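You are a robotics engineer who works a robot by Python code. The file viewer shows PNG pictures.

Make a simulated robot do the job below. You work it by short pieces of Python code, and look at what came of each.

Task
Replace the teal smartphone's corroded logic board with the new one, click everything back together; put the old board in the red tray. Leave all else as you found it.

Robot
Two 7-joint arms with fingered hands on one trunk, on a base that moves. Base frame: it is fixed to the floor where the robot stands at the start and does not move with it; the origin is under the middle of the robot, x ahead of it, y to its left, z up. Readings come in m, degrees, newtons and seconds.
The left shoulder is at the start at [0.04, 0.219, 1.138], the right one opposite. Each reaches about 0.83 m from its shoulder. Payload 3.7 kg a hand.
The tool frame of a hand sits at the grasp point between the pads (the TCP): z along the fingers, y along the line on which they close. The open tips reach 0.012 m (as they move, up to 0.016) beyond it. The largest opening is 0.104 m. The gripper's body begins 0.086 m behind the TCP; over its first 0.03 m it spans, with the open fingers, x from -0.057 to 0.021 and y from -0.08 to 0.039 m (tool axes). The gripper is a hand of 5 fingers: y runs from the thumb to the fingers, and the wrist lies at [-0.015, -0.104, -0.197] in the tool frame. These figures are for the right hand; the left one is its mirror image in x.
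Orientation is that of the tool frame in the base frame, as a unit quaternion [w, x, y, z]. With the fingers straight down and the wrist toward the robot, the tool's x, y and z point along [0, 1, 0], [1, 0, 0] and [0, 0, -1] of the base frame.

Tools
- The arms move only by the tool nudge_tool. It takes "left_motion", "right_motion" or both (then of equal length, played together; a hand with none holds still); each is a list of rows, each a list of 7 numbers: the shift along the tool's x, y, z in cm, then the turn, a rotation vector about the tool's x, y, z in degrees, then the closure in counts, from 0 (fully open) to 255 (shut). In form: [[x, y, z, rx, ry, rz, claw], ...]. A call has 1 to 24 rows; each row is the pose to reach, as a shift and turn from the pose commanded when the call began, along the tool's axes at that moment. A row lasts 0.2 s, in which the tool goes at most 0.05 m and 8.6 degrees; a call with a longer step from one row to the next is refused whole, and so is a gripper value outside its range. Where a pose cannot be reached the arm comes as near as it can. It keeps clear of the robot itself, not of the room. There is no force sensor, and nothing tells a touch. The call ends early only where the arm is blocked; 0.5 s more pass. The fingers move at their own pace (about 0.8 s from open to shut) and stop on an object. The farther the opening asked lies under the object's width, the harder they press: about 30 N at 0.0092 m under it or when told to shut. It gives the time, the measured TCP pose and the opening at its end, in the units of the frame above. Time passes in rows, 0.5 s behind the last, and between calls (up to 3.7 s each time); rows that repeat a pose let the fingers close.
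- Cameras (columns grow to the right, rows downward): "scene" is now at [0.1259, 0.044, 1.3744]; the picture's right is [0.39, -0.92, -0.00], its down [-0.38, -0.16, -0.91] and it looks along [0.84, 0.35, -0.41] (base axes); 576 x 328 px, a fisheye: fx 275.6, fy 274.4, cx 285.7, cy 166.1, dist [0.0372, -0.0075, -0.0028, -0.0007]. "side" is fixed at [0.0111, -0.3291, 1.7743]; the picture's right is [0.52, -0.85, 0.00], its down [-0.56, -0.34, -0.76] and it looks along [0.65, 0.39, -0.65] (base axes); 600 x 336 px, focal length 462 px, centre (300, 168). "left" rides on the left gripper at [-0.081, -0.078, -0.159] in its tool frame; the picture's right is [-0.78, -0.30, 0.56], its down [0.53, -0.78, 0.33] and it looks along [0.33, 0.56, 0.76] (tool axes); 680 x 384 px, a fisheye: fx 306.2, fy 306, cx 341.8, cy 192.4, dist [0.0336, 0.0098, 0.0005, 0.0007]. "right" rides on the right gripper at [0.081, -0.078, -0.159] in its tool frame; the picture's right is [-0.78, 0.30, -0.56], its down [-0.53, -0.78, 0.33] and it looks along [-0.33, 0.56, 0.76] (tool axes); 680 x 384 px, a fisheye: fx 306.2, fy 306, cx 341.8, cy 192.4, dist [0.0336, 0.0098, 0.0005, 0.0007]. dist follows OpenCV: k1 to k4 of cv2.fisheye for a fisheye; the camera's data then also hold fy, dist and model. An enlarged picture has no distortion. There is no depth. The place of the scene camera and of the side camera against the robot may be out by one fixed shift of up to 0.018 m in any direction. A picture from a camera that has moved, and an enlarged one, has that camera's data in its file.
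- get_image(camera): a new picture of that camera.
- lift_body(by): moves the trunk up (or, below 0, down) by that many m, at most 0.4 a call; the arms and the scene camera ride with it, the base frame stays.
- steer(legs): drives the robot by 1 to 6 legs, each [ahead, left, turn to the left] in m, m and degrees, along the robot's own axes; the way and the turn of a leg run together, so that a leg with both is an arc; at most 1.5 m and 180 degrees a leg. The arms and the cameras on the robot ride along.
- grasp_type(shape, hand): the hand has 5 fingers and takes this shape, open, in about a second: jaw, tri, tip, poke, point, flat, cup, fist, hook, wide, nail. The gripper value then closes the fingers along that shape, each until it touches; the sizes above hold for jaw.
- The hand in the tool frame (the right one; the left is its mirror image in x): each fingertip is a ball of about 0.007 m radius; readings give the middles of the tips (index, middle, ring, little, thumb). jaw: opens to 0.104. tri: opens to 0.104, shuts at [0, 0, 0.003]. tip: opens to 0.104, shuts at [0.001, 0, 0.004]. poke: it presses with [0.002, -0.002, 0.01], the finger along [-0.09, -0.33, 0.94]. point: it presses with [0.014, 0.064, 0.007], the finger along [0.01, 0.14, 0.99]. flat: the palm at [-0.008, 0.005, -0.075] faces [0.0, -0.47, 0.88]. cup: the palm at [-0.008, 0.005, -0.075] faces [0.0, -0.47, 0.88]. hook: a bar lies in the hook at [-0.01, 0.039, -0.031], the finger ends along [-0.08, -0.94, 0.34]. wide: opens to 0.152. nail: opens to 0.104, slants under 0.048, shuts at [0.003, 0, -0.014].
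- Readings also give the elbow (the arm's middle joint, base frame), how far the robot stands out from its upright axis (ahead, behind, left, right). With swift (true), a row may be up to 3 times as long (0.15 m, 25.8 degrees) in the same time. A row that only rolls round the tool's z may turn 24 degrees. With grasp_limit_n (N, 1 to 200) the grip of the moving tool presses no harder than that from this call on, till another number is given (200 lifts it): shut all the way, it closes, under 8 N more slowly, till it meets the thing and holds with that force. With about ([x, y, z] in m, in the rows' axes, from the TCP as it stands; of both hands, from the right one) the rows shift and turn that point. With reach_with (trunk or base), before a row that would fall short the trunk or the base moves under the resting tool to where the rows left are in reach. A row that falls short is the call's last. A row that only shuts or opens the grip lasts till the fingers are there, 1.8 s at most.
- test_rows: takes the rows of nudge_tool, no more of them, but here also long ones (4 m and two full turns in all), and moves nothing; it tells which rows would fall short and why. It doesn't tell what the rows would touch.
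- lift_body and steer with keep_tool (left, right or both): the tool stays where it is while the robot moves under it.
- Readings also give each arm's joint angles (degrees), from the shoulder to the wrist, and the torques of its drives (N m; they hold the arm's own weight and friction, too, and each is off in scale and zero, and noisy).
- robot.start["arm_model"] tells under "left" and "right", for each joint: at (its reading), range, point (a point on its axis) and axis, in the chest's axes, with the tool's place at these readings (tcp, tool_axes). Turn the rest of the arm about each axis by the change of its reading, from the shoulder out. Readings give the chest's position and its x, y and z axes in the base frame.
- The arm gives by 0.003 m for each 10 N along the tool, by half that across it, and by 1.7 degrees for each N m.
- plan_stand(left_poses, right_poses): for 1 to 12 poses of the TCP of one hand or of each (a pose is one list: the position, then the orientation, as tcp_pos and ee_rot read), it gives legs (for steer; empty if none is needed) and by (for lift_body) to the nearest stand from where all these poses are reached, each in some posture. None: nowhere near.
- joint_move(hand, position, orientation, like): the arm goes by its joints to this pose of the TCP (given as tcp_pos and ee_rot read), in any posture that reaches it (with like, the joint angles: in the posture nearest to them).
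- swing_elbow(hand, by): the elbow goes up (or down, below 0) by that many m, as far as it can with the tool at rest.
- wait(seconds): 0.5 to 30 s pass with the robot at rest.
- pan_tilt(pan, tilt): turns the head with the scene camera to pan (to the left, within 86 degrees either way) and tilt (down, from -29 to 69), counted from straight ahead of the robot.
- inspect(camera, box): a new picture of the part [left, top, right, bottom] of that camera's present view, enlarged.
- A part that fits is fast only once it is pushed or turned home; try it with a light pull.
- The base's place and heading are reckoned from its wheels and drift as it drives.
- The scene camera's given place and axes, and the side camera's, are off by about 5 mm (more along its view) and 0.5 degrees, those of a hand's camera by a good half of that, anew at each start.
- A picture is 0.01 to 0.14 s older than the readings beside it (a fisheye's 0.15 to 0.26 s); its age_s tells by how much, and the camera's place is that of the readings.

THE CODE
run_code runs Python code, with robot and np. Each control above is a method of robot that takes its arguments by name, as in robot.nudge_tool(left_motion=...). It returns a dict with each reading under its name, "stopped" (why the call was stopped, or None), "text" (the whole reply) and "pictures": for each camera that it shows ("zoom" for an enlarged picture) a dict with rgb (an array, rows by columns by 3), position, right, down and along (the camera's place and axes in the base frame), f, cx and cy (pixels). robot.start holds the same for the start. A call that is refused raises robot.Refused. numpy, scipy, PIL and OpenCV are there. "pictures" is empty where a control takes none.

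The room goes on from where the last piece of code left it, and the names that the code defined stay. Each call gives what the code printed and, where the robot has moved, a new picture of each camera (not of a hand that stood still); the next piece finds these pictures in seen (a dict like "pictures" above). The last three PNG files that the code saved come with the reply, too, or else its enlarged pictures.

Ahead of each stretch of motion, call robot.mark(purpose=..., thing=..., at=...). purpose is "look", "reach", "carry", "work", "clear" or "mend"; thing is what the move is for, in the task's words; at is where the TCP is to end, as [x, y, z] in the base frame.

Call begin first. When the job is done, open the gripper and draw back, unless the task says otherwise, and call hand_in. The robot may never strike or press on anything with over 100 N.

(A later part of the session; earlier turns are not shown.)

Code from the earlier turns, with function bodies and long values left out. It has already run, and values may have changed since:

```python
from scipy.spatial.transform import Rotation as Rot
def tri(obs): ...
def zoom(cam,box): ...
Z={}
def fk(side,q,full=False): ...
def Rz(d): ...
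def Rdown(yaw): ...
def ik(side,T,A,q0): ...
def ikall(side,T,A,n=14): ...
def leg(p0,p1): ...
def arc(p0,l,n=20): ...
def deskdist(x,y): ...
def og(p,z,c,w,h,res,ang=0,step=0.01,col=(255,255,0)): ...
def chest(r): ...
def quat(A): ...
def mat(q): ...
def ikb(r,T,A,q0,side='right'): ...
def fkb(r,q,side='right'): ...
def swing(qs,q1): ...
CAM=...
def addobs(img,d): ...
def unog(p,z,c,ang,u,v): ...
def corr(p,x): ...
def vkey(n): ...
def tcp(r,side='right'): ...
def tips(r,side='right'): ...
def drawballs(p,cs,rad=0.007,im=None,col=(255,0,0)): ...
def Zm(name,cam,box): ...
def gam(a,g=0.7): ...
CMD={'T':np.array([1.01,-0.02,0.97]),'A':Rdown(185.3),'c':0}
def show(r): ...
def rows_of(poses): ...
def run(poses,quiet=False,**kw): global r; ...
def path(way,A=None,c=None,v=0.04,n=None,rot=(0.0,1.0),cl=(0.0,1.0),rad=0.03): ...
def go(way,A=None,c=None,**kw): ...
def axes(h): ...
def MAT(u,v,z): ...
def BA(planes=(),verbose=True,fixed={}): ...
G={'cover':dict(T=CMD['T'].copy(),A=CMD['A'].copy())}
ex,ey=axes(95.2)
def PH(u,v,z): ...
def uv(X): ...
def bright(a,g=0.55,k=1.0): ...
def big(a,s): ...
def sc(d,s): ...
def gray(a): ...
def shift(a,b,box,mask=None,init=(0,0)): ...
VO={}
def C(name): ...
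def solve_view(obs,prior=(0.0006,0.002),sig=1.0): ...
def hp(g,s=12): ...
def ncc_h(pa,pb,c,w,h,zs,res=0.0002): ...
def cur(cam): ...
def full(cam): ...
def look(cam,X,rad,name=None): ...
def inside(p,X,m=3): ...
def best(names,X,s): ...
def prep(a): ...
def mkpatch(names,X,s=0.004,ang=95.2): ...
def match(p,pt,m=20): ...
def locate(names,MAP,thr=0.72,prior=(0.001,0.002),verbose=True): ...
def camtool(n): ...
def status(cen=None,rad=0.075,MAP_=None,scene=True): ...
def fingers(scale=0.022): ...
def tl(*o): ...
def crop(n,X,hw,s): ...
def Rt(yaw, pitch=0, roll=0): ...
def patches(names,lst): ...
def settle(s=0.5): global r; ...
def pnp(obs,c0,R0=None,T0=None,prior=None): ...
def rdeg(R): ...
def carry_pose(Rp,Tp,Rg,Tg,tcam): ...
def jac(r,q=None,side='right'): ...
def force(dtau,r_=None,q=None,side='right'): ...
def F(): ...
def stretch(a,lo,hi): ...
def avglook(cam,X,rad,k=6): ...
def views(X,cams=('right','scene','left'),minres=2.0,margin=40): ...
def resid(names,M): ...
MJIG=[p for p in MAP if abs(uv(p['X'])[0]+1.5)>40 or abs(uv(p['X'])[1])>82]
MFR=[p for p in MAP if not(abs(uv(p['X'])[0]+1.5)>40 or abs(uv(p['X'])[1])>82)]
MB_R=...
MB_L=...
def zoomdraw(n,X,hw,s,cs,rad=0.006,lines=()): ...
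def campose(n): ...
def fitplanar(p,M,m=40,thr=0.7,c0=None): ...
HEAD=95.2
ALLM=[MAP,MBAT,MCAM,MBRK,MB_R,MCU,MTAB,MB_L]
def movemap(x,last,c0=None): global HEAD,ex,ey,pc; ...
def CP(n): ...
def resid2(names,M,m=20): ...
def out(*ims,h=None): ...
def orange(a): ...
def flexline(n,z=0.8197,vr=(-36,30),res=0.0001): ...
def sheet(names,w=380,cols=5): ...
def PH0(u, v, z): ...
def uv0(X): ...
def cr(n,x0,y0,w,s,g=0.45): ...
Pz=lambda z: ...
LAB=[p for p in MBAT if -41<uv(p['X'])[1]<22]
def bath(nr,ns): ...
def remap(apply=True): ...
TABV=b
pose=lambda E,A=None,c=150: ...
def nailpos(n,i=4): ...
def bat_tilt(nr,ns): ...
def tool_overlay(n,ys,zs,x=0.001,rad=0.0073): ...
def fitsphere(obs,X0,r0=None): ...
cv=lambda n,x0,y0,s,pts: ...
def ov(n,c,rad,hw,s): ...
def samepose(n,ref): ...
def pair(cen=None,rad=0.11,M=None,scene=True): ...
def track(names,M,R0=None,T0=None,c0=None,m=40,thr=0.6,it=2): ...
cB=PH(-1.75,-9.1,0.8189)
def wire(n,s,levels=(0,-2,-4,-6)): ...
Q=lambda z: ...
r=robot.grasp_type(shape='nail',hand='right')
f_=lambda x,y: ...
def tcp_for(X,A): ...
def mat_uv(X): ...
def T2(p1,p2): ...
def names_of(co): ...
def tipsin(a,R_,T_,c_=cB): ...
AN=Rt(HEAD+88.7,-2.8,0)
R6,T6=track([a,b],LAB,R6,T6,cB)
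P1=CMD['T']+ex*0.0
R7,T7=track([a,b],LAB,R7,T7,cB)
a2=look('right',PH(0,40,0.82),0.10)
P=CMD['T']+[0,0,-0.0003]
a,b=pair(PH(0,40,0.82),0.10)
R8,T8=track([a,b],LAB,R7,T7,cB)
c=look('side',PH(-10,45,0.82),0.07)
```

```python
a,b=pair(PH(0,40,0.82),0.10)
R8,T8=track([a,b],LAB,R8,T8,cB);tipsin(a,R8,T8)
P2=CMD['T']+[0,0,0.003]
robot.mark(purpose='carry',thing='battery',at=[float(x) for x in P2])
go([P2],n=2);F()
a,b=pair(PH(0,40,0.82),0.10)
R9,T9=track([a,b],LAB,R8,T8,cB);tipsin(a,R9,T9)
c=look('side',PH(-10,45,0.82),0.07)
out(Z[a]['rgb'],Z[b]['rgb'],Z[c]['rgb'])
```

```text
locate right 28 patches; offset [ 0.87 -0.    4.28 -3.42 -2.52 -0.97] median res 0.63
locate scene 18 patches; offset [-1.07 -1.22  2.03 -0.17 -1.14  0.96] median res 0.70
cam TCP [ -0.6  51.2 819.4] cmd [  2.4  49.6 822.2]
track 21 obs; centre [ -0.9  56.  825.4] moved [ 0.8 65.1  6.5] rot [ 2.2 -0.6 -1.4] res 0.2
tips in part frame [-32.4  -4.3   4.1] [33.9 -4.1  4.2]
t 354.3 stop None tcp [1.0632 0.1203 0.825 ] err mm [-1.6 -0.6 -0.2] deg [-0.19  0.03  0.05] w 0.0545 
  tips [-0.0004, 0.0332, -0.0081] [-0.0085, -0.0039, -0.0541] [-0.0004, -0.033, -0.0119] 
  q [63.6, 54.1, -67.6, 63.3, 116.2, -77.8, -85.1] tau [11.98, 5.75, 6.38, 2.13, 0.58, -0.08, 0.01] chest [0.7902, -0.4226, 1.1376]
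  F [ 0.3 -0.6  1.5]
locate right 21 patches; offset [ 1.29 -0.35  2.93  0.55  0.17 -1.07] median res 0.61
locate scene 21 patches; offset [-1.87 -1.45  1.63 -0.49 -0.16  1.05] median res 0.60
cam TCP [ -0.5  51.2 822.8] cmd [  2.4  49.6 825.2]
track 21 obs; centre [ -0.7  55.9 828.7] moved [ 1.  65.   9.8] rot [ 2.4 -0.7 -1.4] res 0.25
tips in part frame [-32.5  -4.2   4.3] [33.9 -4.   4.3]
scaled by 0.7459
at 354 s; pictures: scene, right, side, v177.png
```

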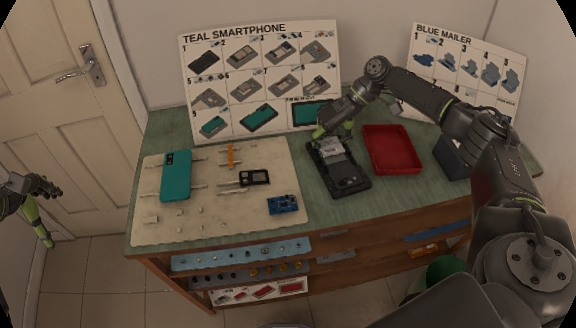

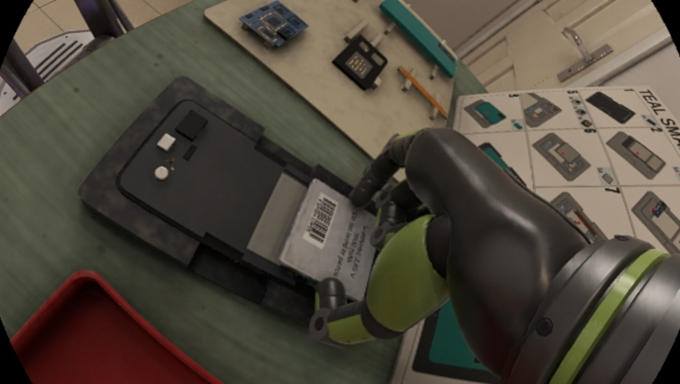

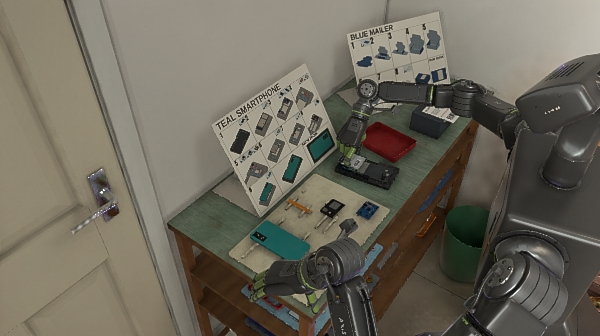

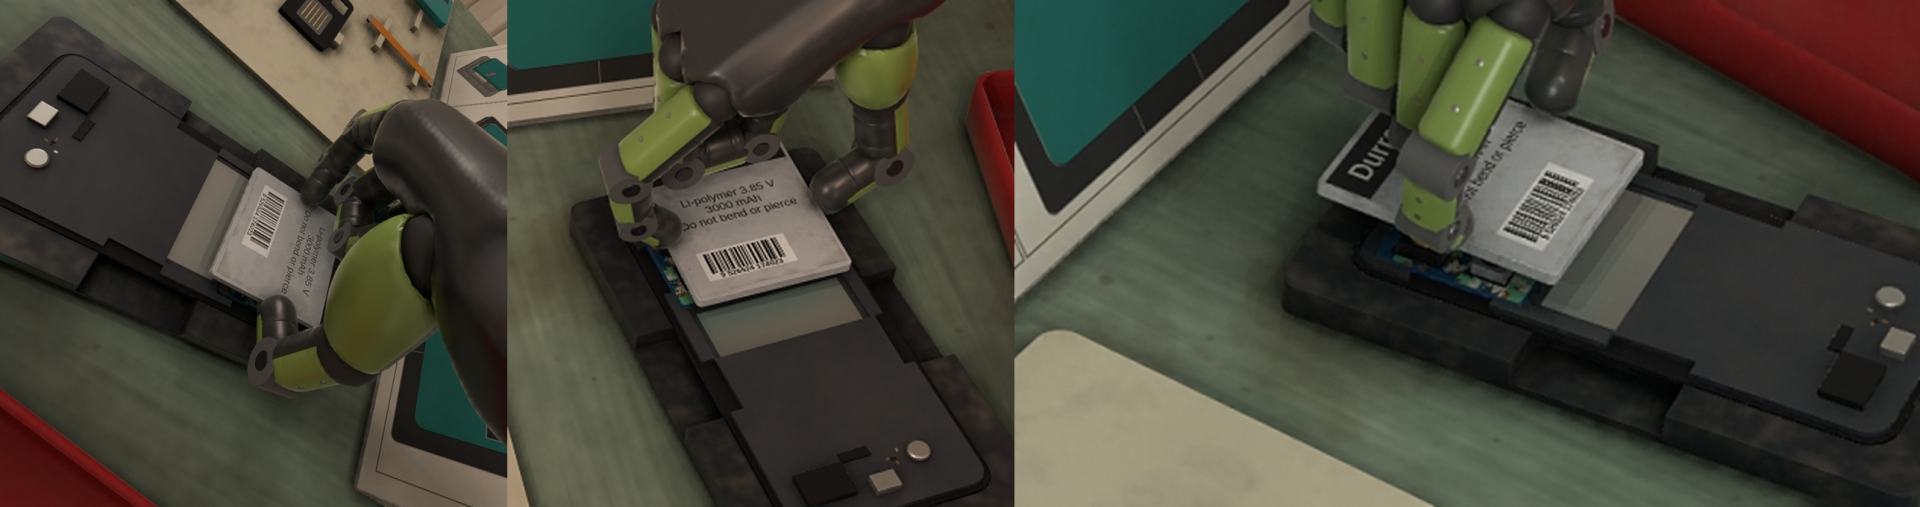

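```python
G['bat_ok']=dict(T=CMD['T'].copy(),A=AN.copy(),note='pre c=113, tips 1.75 above top at z=-6.6, v -4.5, close 145 @3.5N')
D=ex*(0.004+0.0007)+ey*(-0.028-0.0559)
P=CMD['T']+D+[0,0,-0.0055]
robot.mark(purpose='carry',thing='battery',at=[float(x) for x in P])
go([CMD['T']+D*0.1+[0,0,0.003],CMD['T']+D+[0,0,0.003],P],Rt(HEAD+90,-2.8,0),n=14,rad=0.008);F()
a,b=pair(PH(0,10,0.82),0.11)
R10,T10=track([a,b],LAB,R9,T9+D+[0,0,-0.0055],cB);tipsin(a,R10,T10)
c=look('side',PH(-10,-10,0.82),0.08)
out(Z[a]['rgb'],Z[b]['rgb'],Z[c]['rgb'])
```

```text
t 357.4 stop None tcp [1.0723 0.0366 0.8179] err mm [-2.  -0.8 -1.8] deg [-0.25  0.11 -0.28] w 0.0545 
  tips [-0.0004, 0.0332, -0.0081] [-0.0085, -0.0039, -0.0541] [-0.0004, -0.033, -0.0119] 
  q [54.3, 69.0, -65.8, 86.6, 118.4, -69.8, -81.2] tau [8.53, 7.19, 6.88, 1.64, 0.56, 0.14, 0.0] chest [0.7904, -0.4231, 1.1375]
  F [-0.1  0.1  0. ]
locate right 20 patches; offset [ 3.46 -0.93  1.01  1.89 -0.39  0.86] median res 0.59
locate scene 31 patches; offset [-1.12 -0.04  1.97  1.23 -1.17 -1.25] median res 0.61
cam TCP [  4.2 -32.8 820.5] cmd [  7.1 -34.3 819.7]
track 20 obs; centre [  3.9 -27.9 826.2] moved [  5.6 -18.8   7.3] rot [ 2.4 -0.6 -0.4] res 0.2
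tips in part frame [-32.4  -4.3   4.5] [33.9 -4.2  4.4]
scaled by 0.7459
at 357 s; pictures: scene, right, side, v178.png
```

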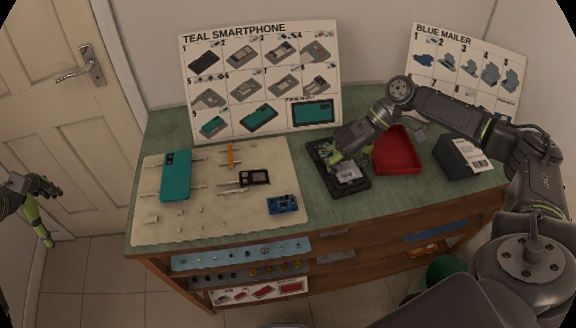

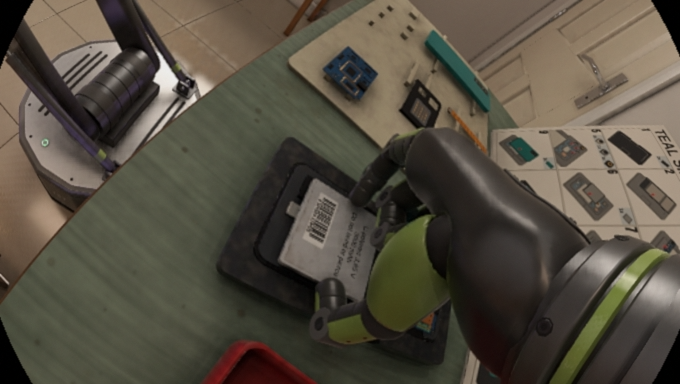

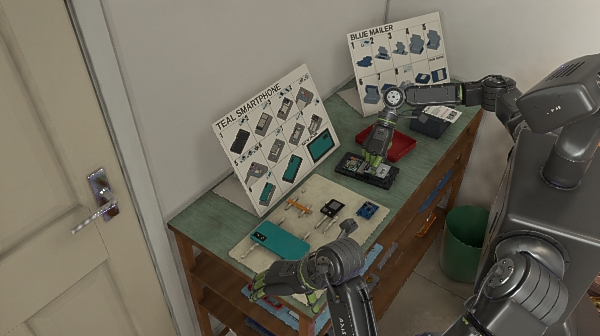

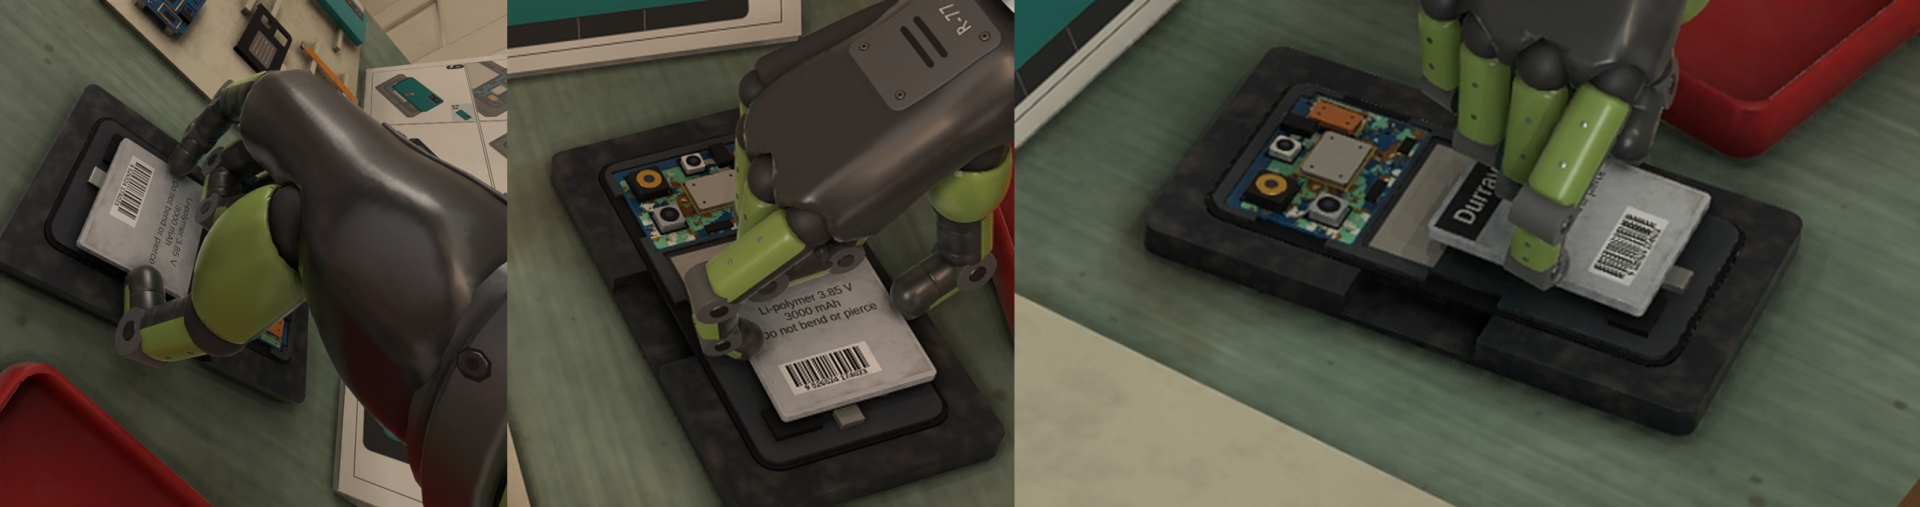

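```python
P=CMD['T']+[0,0,-0.0045]
robot.mark(purpose='carry',thing='battery',at=[float(x) for x in P])
go([P],n=4);F()
a,b=pair(PH(0,10,0.82),0.11)
R10,T10=track([a,b],LAB,R10,T10+[0,0,-0.004],cB);tipsin(a,R10,T10)
c=look('side',PH(-10,-10,0.82),0.08)
out(Z[a]['rgb'],Z[b]['rgb'],Z[c]['rgb'])
```

```text
t 358.3 stop None tcp [1.0739 0.0361 0.817 ] err mm [-0.4 -1.3  1.8] deg [-0.25  0.11 -0.2 ] w 0.0545 
  tips [-0.0004, 0.0332, -0.0081] [-0.0085, -0.0039, -0.0541] [-0.0004, -0.033, -0.0119] 
  q [54.0, 68.9, -65.8, 86.3, 118.4, -69.6, -81.6] tau [7.64, 6.86, 6.81, 1.39, 0.5, 0.16, -0.06] chest [0.7913, -0.4225, 1.137]
  F [-0.3  0.3 -1. ]
locate right 20 patches; offset [ 0.64 -0.56  1.68  3.36  2.38  1.12] median res 0.59
locate scene 31 patches; offset [-1.14 -0.04  1.52  1.25 -1.06 -1.  ] median res 0.57
cam TCP [  4.5 -32.8 816.4] cmd [  7.1 -34.3 815.2]
track 20 obs; centre [  4.1 -27.8 821.7] moved [  5.8 -18.7   2.8] rot [-2.7 -0.6 -0.3] res 0.1
tips in part frame [-32.3  -4.7   4.6] [34.  -4.8  4.4]
scaled by 0.7459
at 359 s; pictures: scene, right, side, v179.png
```

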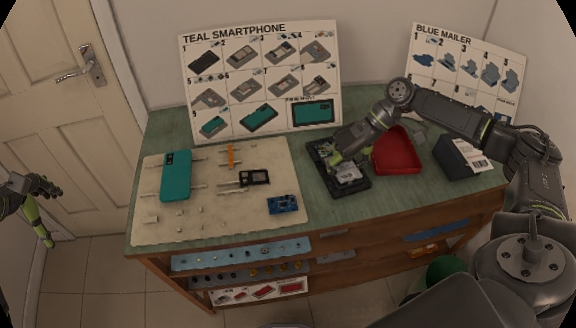

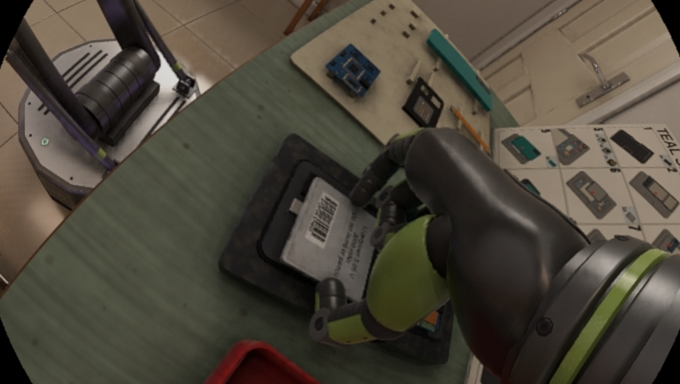

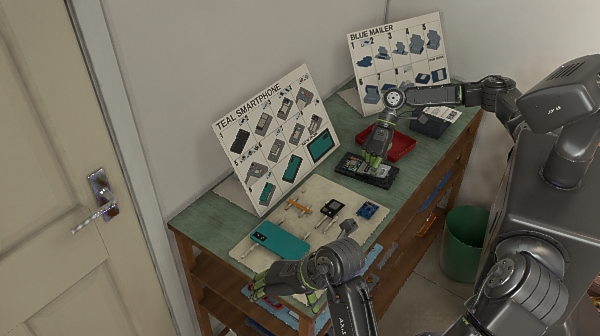

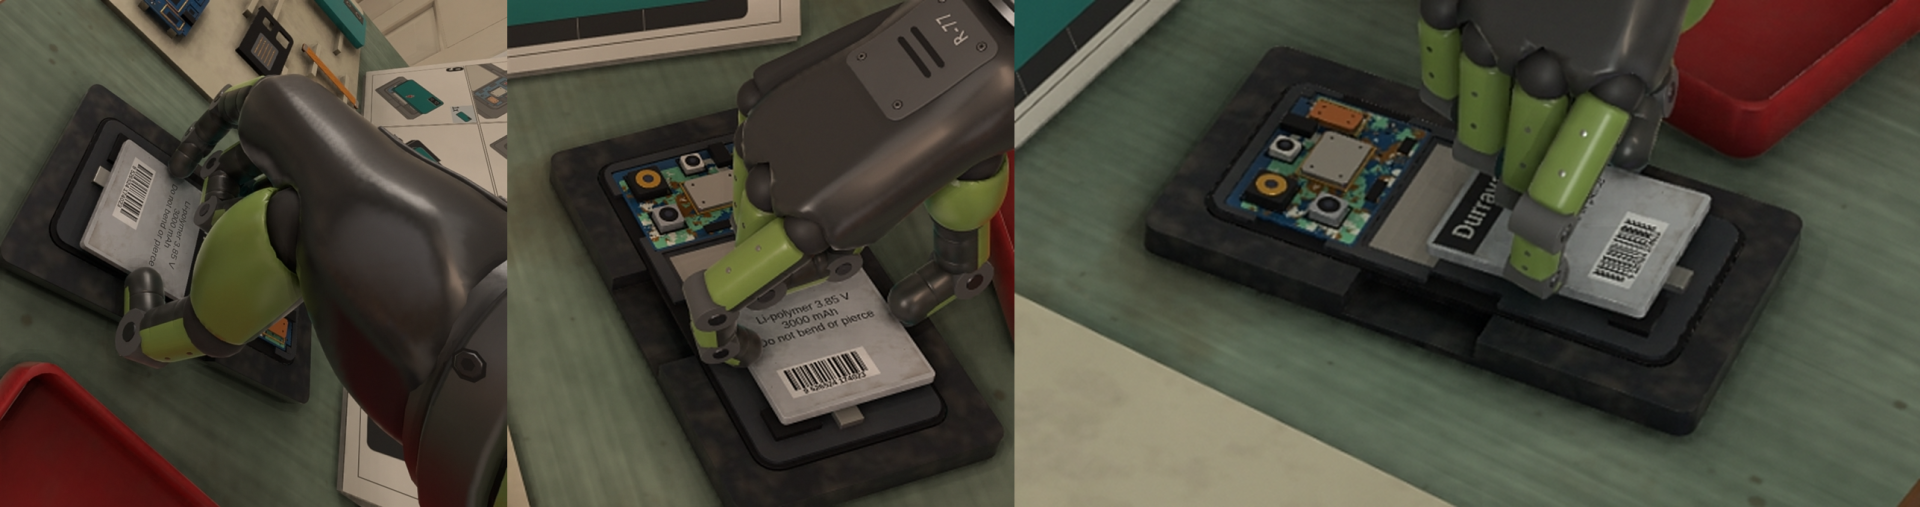

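```python
G['bat_park']=dict(T=CMD['T'].copy(),A=CMD['A'].copy(),cam=camtool(a),part=(R10,T10))
print(TABV, CAM['z140'],CAM['z273'],Z['z273']['rgb'].shape)
NB=np.array([0.905,-0.009,0.8135])
im1=og(C('z273'),0.8135,NB,0.09,0.07,0.0001,85.3-90,0.005)
n2=avglook('scene',NB,0.04,6)
im2=og(C(n2),0.8135,NB,0.09,0.07,0.0001,85.3-90,0.005)
out(gam(im1),gam(im2))
out(gam(Z['z273']['rgb']),gam(Z[n2]['rgb']),h=900)
```

```text
z406 scene right (680, 680, 3)
at 359 s; pictures: v180.png, v181.png
```

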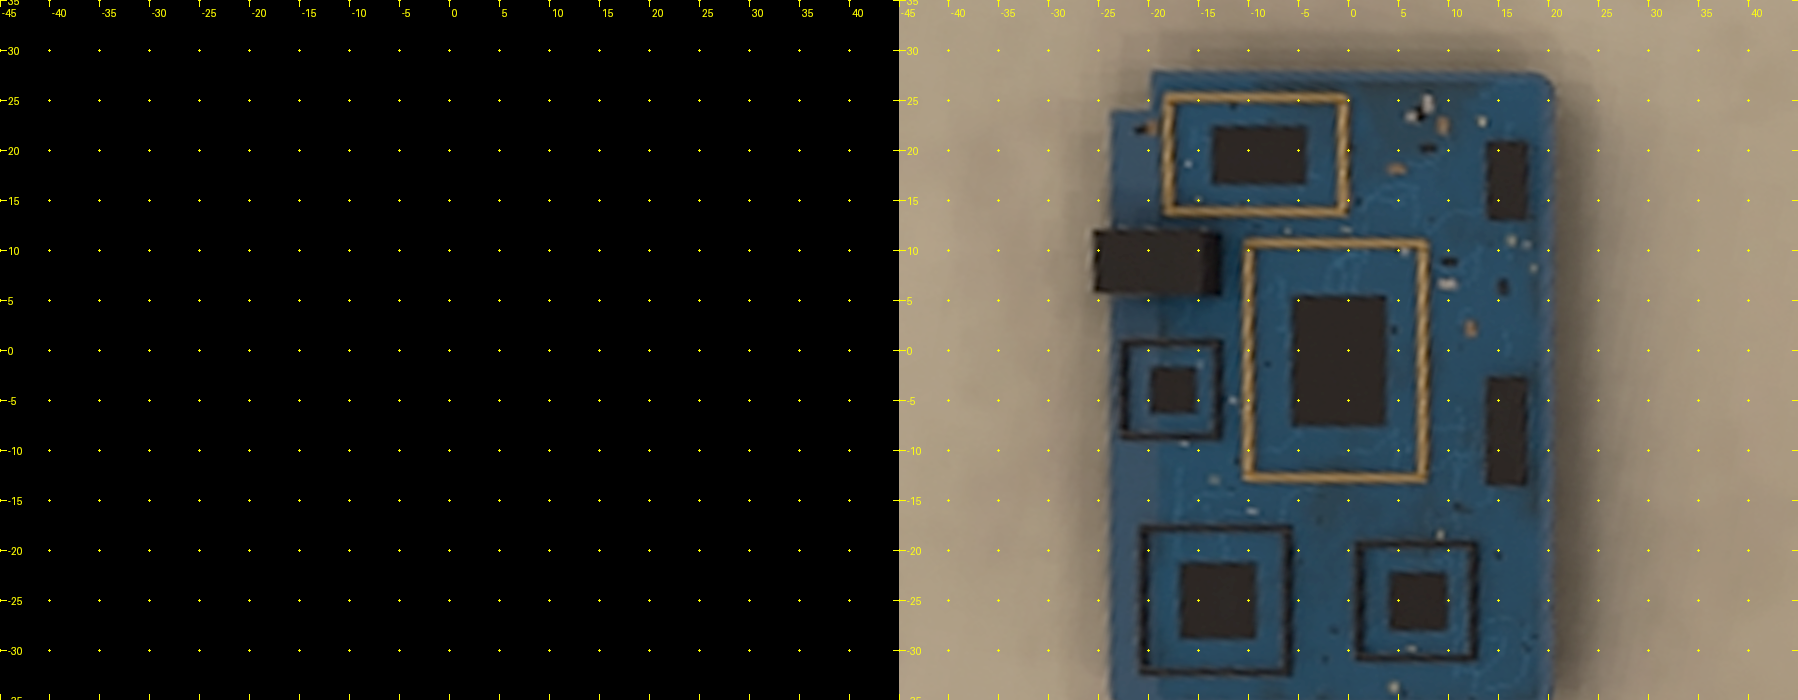

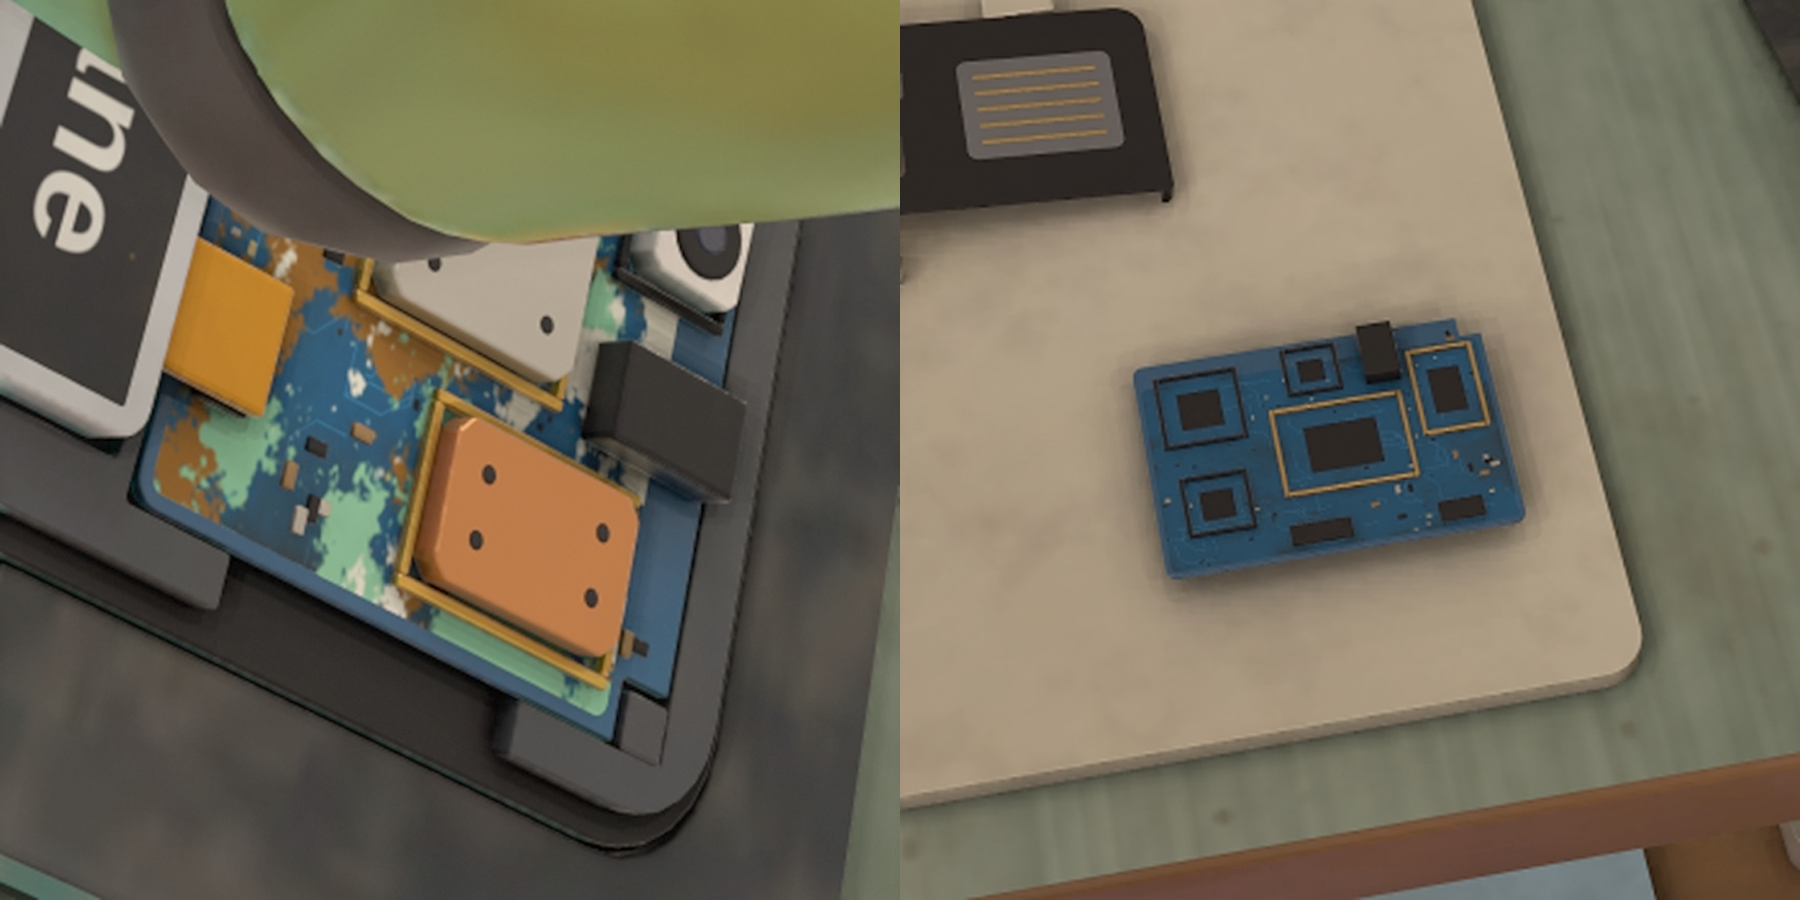

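```python
for nm in('MJIG','MFR','MB_R','MB_L','MCU','MCAM'):
    M=globals()[nm];print(nm,len(M),[tuple(uv(p_['X'])) for p_ in M][:60] if nm not in('MJIG','MFR') else '')
NAILM=np.array([0.0025,-0.0013,-0.0080])
def cmd_for(X,A,off=(-2.8,1.6,1.0)): return np.array(X)-A@NAILM-(ex*off[0]+ey*off[1])/1000-[0,0,off[2]/1000]
for nm,X,yaw in(('grey',PH(-22.6,41,0.8175),HEAD+83),('gold v',PH(-22.5,62.4,0.8175),HEAD),('copper v',PH(22,58.6,0.817),HEAD),('post cam1',np.array([0.670,-0.0133,0.814]),85.3),('post copper',np.array([0.7236,0.027,0.814]),85.3),('mat near',MAT(150,-30,0.806),85.3),('mat near',MAT(150,-30,0.806),175.3)):
    A_=Rt(yaw);T_=cmd_for(X,A_);print(nm,robot.test_rows(right_motion=rows_of([(T_+[0,0,0.03],A_,229),(T_,A_,229)]))['text'].split('\n')[0])
```

```text
MJIG 44 
MFR 5 
MB_R 5 [(np.float64(26.0), np.float64(31.0), np.float64(816.0)), (np.float64(26.0), np.float64(44.0), np.float64(816.0)), (np.float64(27.0), np.float64(36.0), np.float64(816.0)), (np.float64(20.0), np.float64(42.0), np.float64(816.0)), (np.float64(28.5), np.float64(63.0), np.float64(816.0))]
MB_L 6 [(np.float64(-28.0), np.float64(32.0), np.float64(816.0)), (np.float64(-20.0), np.float64(32.0), np.float64(816.0)), (np.float64(-30.0), np.float64(50.0), np.float64(816.0)), (np.float64(-14.0), np.float64(47.0), np.float64(816.0)), (np.float64(-11.0), np.float64(63.0), np.float64(816.0)), (np.float64(-30.0), np.float64(40.0), np.float64(816.0))]
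MCU 2 [(np.float64(22.0), np.float64(54.0), np.float64(818.7)), (np.float64(22.0), np.float64(64.0), np.float64(818.7))]
MCAM 2 [(np.float64(-22.5), np.float64(62.4), np.float64(820.4)), (np.float64(-22.7), np.float64(42.4), np.float64(819.8))]
grey every row is in reach
gold v every row is in reach
copper v every row is in reach
post cam1 every row is in reach
post copper every row is in reach
mat near every row is in reach
mat near every row is in reach
at 359 s; pictures: scene, side
```

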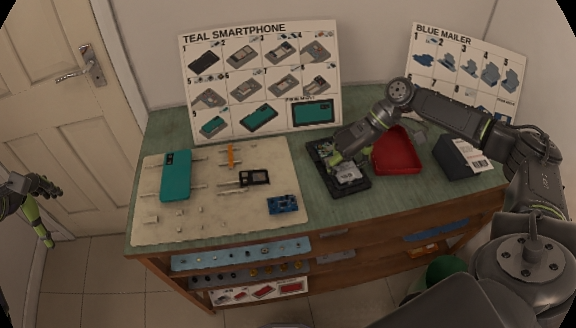

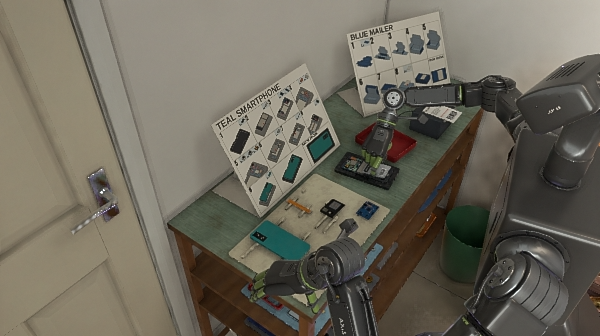

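```python
P0=CMD['T'].copy();A0=CMD['A'].copy()
robot.mark(purpose='clear',thing='battery',at=[float(x) for x in P0+[0,0,0.02]])
run([(P0+[0,0,0.0015],A0,112),(P0+[0,0,0.0015],A0,112),(P0+[0,0,0.006],A0,112),(P0+[0,0,0.016],A0,112)],quiet=True)
AG=Rt(HEAD+83,0,0);P=cmd_for(PH(-22.6,41.2,0.8159+0.016),AG)
robot.mark(purpose='reach',thing='grey camera',at=[float(x) for x in P])
go([P+[0,0,0.015]-ey*0.01,P],AG,222,n=8,rad=0.012)
MBD=MJIG+MFR+MB_R+MB_L
def nailmid(a,show_=True):
    t,A=camtool(a);X=t+A@NAILM
    if show_: print('nail mid',uv(X),'h',round(X[2]*1000-815.9,1),'rot',np.round(np.degrees(Rot.from_matrix(CMD['A'].T@A).as_rotvec()),2))
    return X
a,b=pair(PH(0,30,0.82),0.10,MBD);nailmid(a)
RP,TP=track([a,b],LAB,R10,T10,cB)
n3=avglook('right',PH(-8,50,0.817),0.035,3);n2=avglook('scene',PH(-10,50,0.817),0.03,4);n1=avglook('side',PH(-20,54,0.817),0.03,4)
out(gam(Z[n3]['rgb']),big(gam(Z[n2]['rgb'])[168:408,168:408],3),h=900);out(big(gam(Z[n1]['rgb']),2))
```

```text
t 362.4 stop None tcp [1.0416 0.112  0.8222] err mm [-0.4 -0.2 -0.7] deg [-0.23  0.25  0.15] w 0.0187 
  tips [0.0028, 0.0137, -0.0124] [-0.0091, -0.0045, -0.047] [0.002, -0.0189, -0.0152] 
  q [61.4, 56.2, -66.8, 73.3, 111.2, -70.9, -73.0] tau [10.7, 5.99, 6.8, 2.32, 0.47, 0.25, -0.01] chest [0.7907, -0.4219, 1.1378]
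locate right 34 patches; offset [ 2.5   0.06  0.93  0.27 -1.02 -0.84] median res 0.67
locate scene 24 patches; offset [-0.37  0.22  1.15  2.36 -2.47  0.71] median res 1.46
cam TCP [-22.9  43.9 823.1] cmd [-20.8  42.2 822.9]
nail mid [-21.9  41.3 831.1] h 15.2 rot [-0.24  0.29 -0.15]
track 30 obs; centre [  3.8 -27.8 821.8] moved [  5.5 -18.7   2.9] rot [-2.1 -0.  -0.3] res 0.3
at 362 s; pictures: scene, right, side, v182.png, v183.png
```

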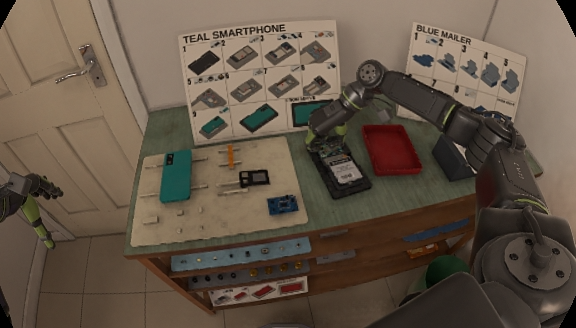

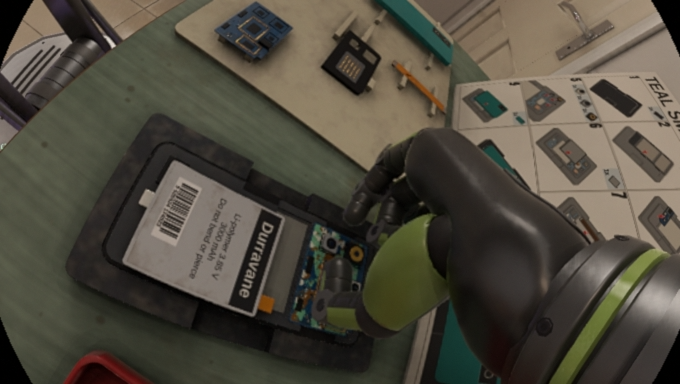

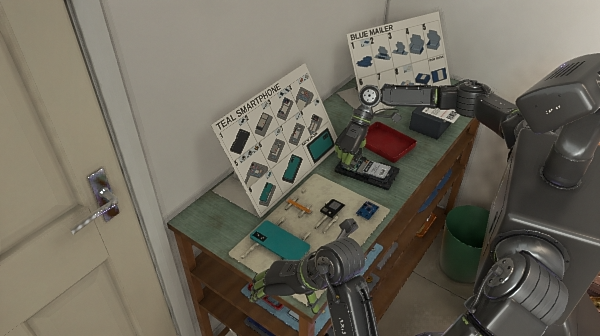

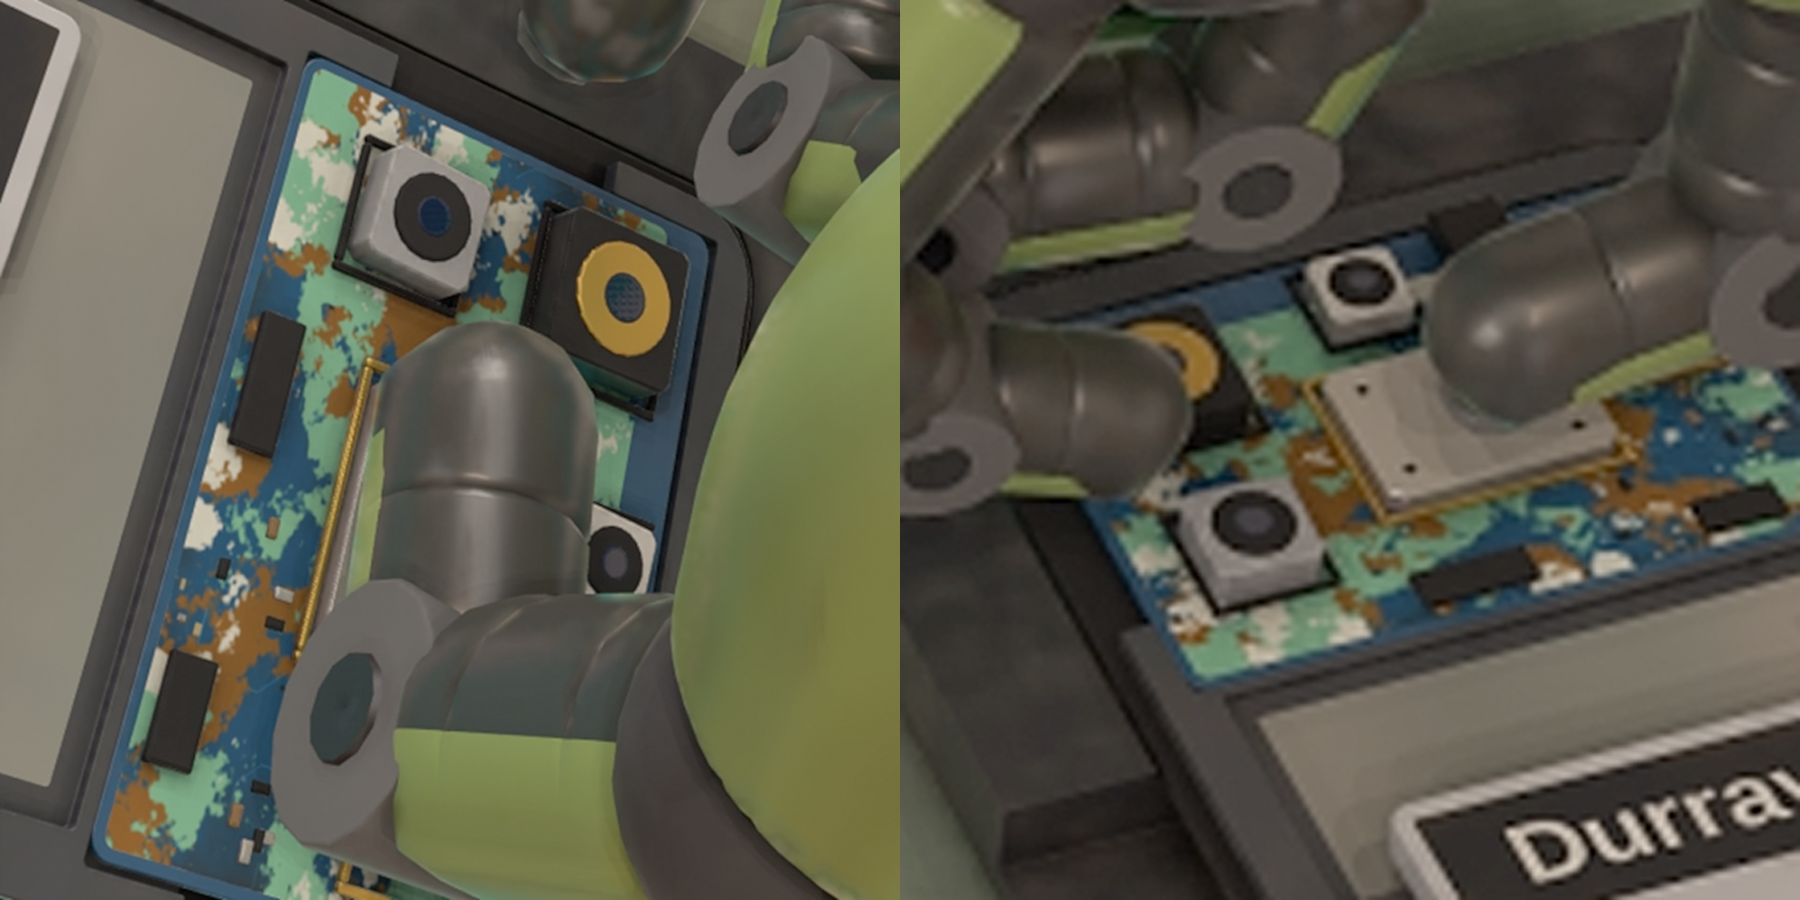

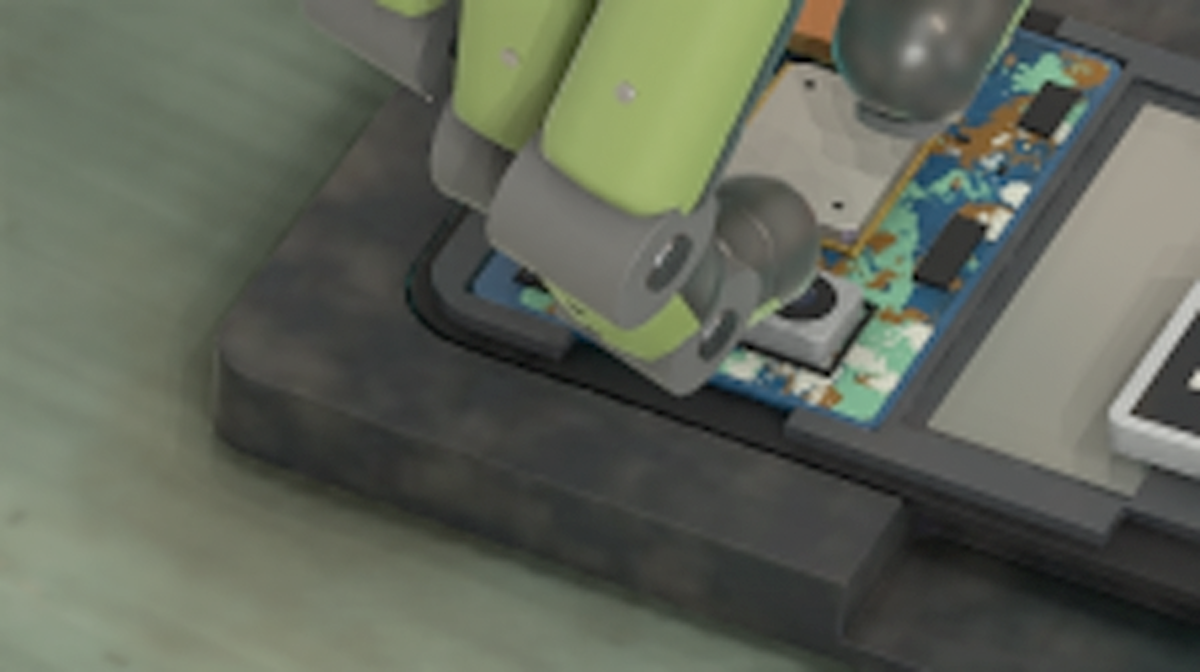

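```python
MOB=patches([n3],[(u,v,0.8159,0.0025) for u,v in((-30,32.5),(-30.5,40),(-30,50),(-23,32.8),(-15,33),(-14,39),(-22,52),(-5,38.5),(4,33),(4,38.5),(11,33),(11,38.5),(19,38.5),(26.5,33),(26.5,39))])
print(len(MOB));ALLM.append(MOB)
VO.pop(vkey(n2),None);locate([b,n2],MOB+MJIG,0.6)
VO.pop(vkey(n2),None);locate([b,n2],MOB,0.6)
k=680/900;f_=lambda x,y:(((x-900)*0.8+0.5)/3-0.5+168,(y*0.8+0.5)/3-0.5+168)
for nm,p1,p2 in(('grey lens',(432,216),(1254,521)),('front lens',(614,564),(1361,282)),('grey top nearright',(380,249),(1326,547)),('grey top nearleft',(397,146),(1222,572)),('grey fence nr',(334,266),(1338,580)),('grey fence nl',(364,136),(1218,610)),('silver fence nl',(369,358),(1386,519)),('flex sock nl',(263,312),(1421,598))):
    X,e=tri([(C(n3),p1[0]*k,p1[1]*k),(C(n2),*f_(*p2))]);print(nm,uv(X),e)
ims=[og(C(n3),z,PH(-18,50,z),0.04,0.05,0.00005,HEAD,0.005) for z in(0.8167,0.8195)]
out(*[gam(i) for i in ims])
```

```text
12
locate scene 24 patches; offset [-1.32 -0.61  1.75  0.75 -0.95  1.15] median res 0.45
locate scene 10 patches; offset [-0.47 -0.42  0.18  0.69 -2.44 -0.28] median res 0.53
grey lens [-22.8  42.1 819.9] [0.0, 0.0]
front lens [ -1.5  66.7 818.8] [0.1, 0.1]
grey top nearright [-18.1  37.8 819.9] [0.3, 0.3]
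grey top nearleft [-27.5  37.8 819.4] [0.1, 0.1]
grey fence nr [-16.9  36.4 816.1] [0.1, 0.1]
grey fence nl [-28.4  36.  816.7] [0.2, 0.2]
silver fence nl [-10.5  41.  817.1] [0.0, 0.0]
flex sock nl [-11.1  31.6 816.4] [0.5, 0.5]
at 362 s; pictures: v184.png
```

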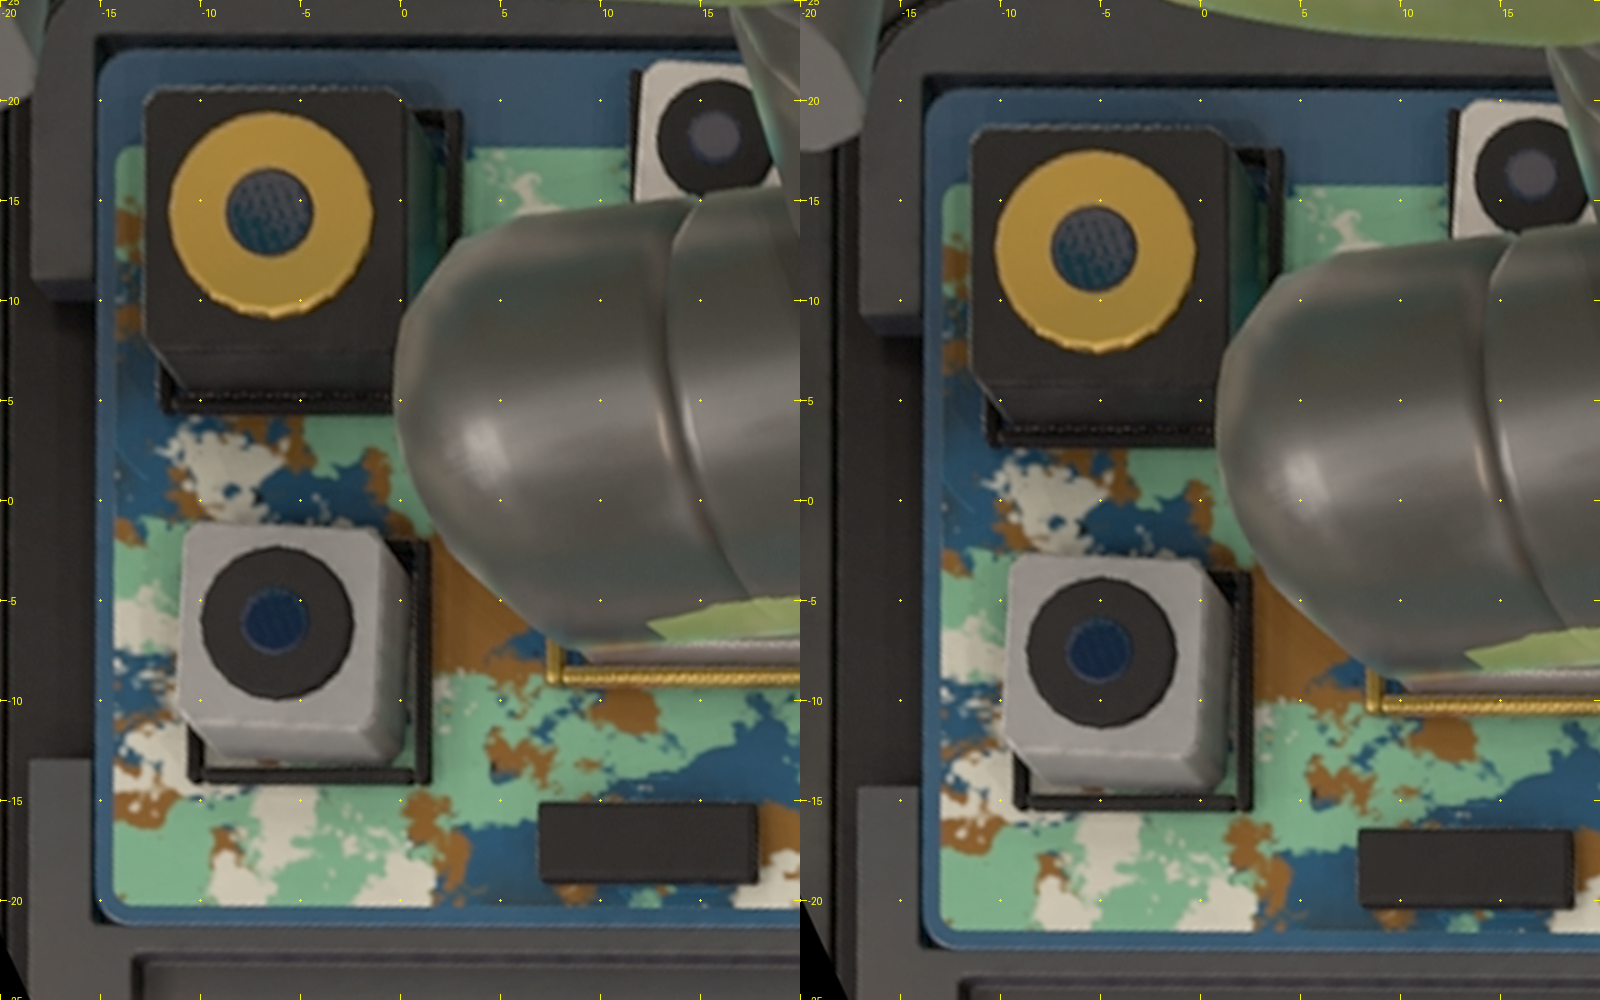

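```python
MBD=MJIG+MOB+MB_R
def step_to(a,X,n=None,c=None,A=None,**kw):
    d=np.array(X)-nailmid(a,False);P=CMD['T']+d
    return go([P],A,c,n=n or max(2,int(np.linalg.norm(d)/0.004)+2),**kw)
X=PH(-23.0,40.7,0.8159+0.0027)
robot.mark(purpose='reach',thing='grey camera',at=[float(x) for x in cmd_for(X,AG)])
step_to(a,X,c=229,cl=(0,0.4));F()
def board_look(X,M=None,rad=0.016,show_=True):
    a=look('right',PH(0,30,0.82),0.10);n3=look('right',X,0.03);locate([a,n3],MBD if M is None else M,0.65)
    b=look('scene',PH(0,30,0.82),0.085);n2=look('scene',X,0.03);locate([b,n2],MBD if M is None else M,0.6)
    t,A=camtool(a);print('cam TCP',uv(t),'cmd',uv(CMD['T']));nailmid(a)
    n4=look('right',X,rad)
    if show_: out(gam(Z[n4]['rgb']),big(gam(Z[n2]['rgb'])[208:368,208:368],5),h=800)
    return a,b,n4,n2
a,b,n3,n2=board_look(X)
```

```text
t 363.7 stop None tcp [1.0385 0.1106 0.8105] err mm [-2.5 -1.   0.1] deg [-0.15  0.33  0.23] w 0.0109 
  tips [0.003, 0.0128, -0.0129] [-0.0091, -0.0045, -0.047] [0.0024, -0.0137, -0.0155] 
  q [61.4, 55.9, -69.1, 72.6, 112.2, -68.9, -74.3] tau [10.77, 5.82, 6.79, 1.82, 0.5, 0.18, -0.03] chest [0.7906, -0.4219, 1.1381]
  F [0.1 0.5 0.5]
locate right 37 patches; offset [ 1.19 -0.7   1.35 -1.32  0.87  0.75] median res 0.66
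locate scene 17 patches; offset [-1.75 -0.87  2.05  0.16 -0.25  0.88] median res 0.45
cam TCP [-24.5  43.  810.2] cmd [-21.9  41.7 810.4]
nail mid [-23.4  40.4 818.2] h 2.3 rot [-0.25  0.24 -0.17]
at 369 s; pictures: scene, right, side, v185.png
```

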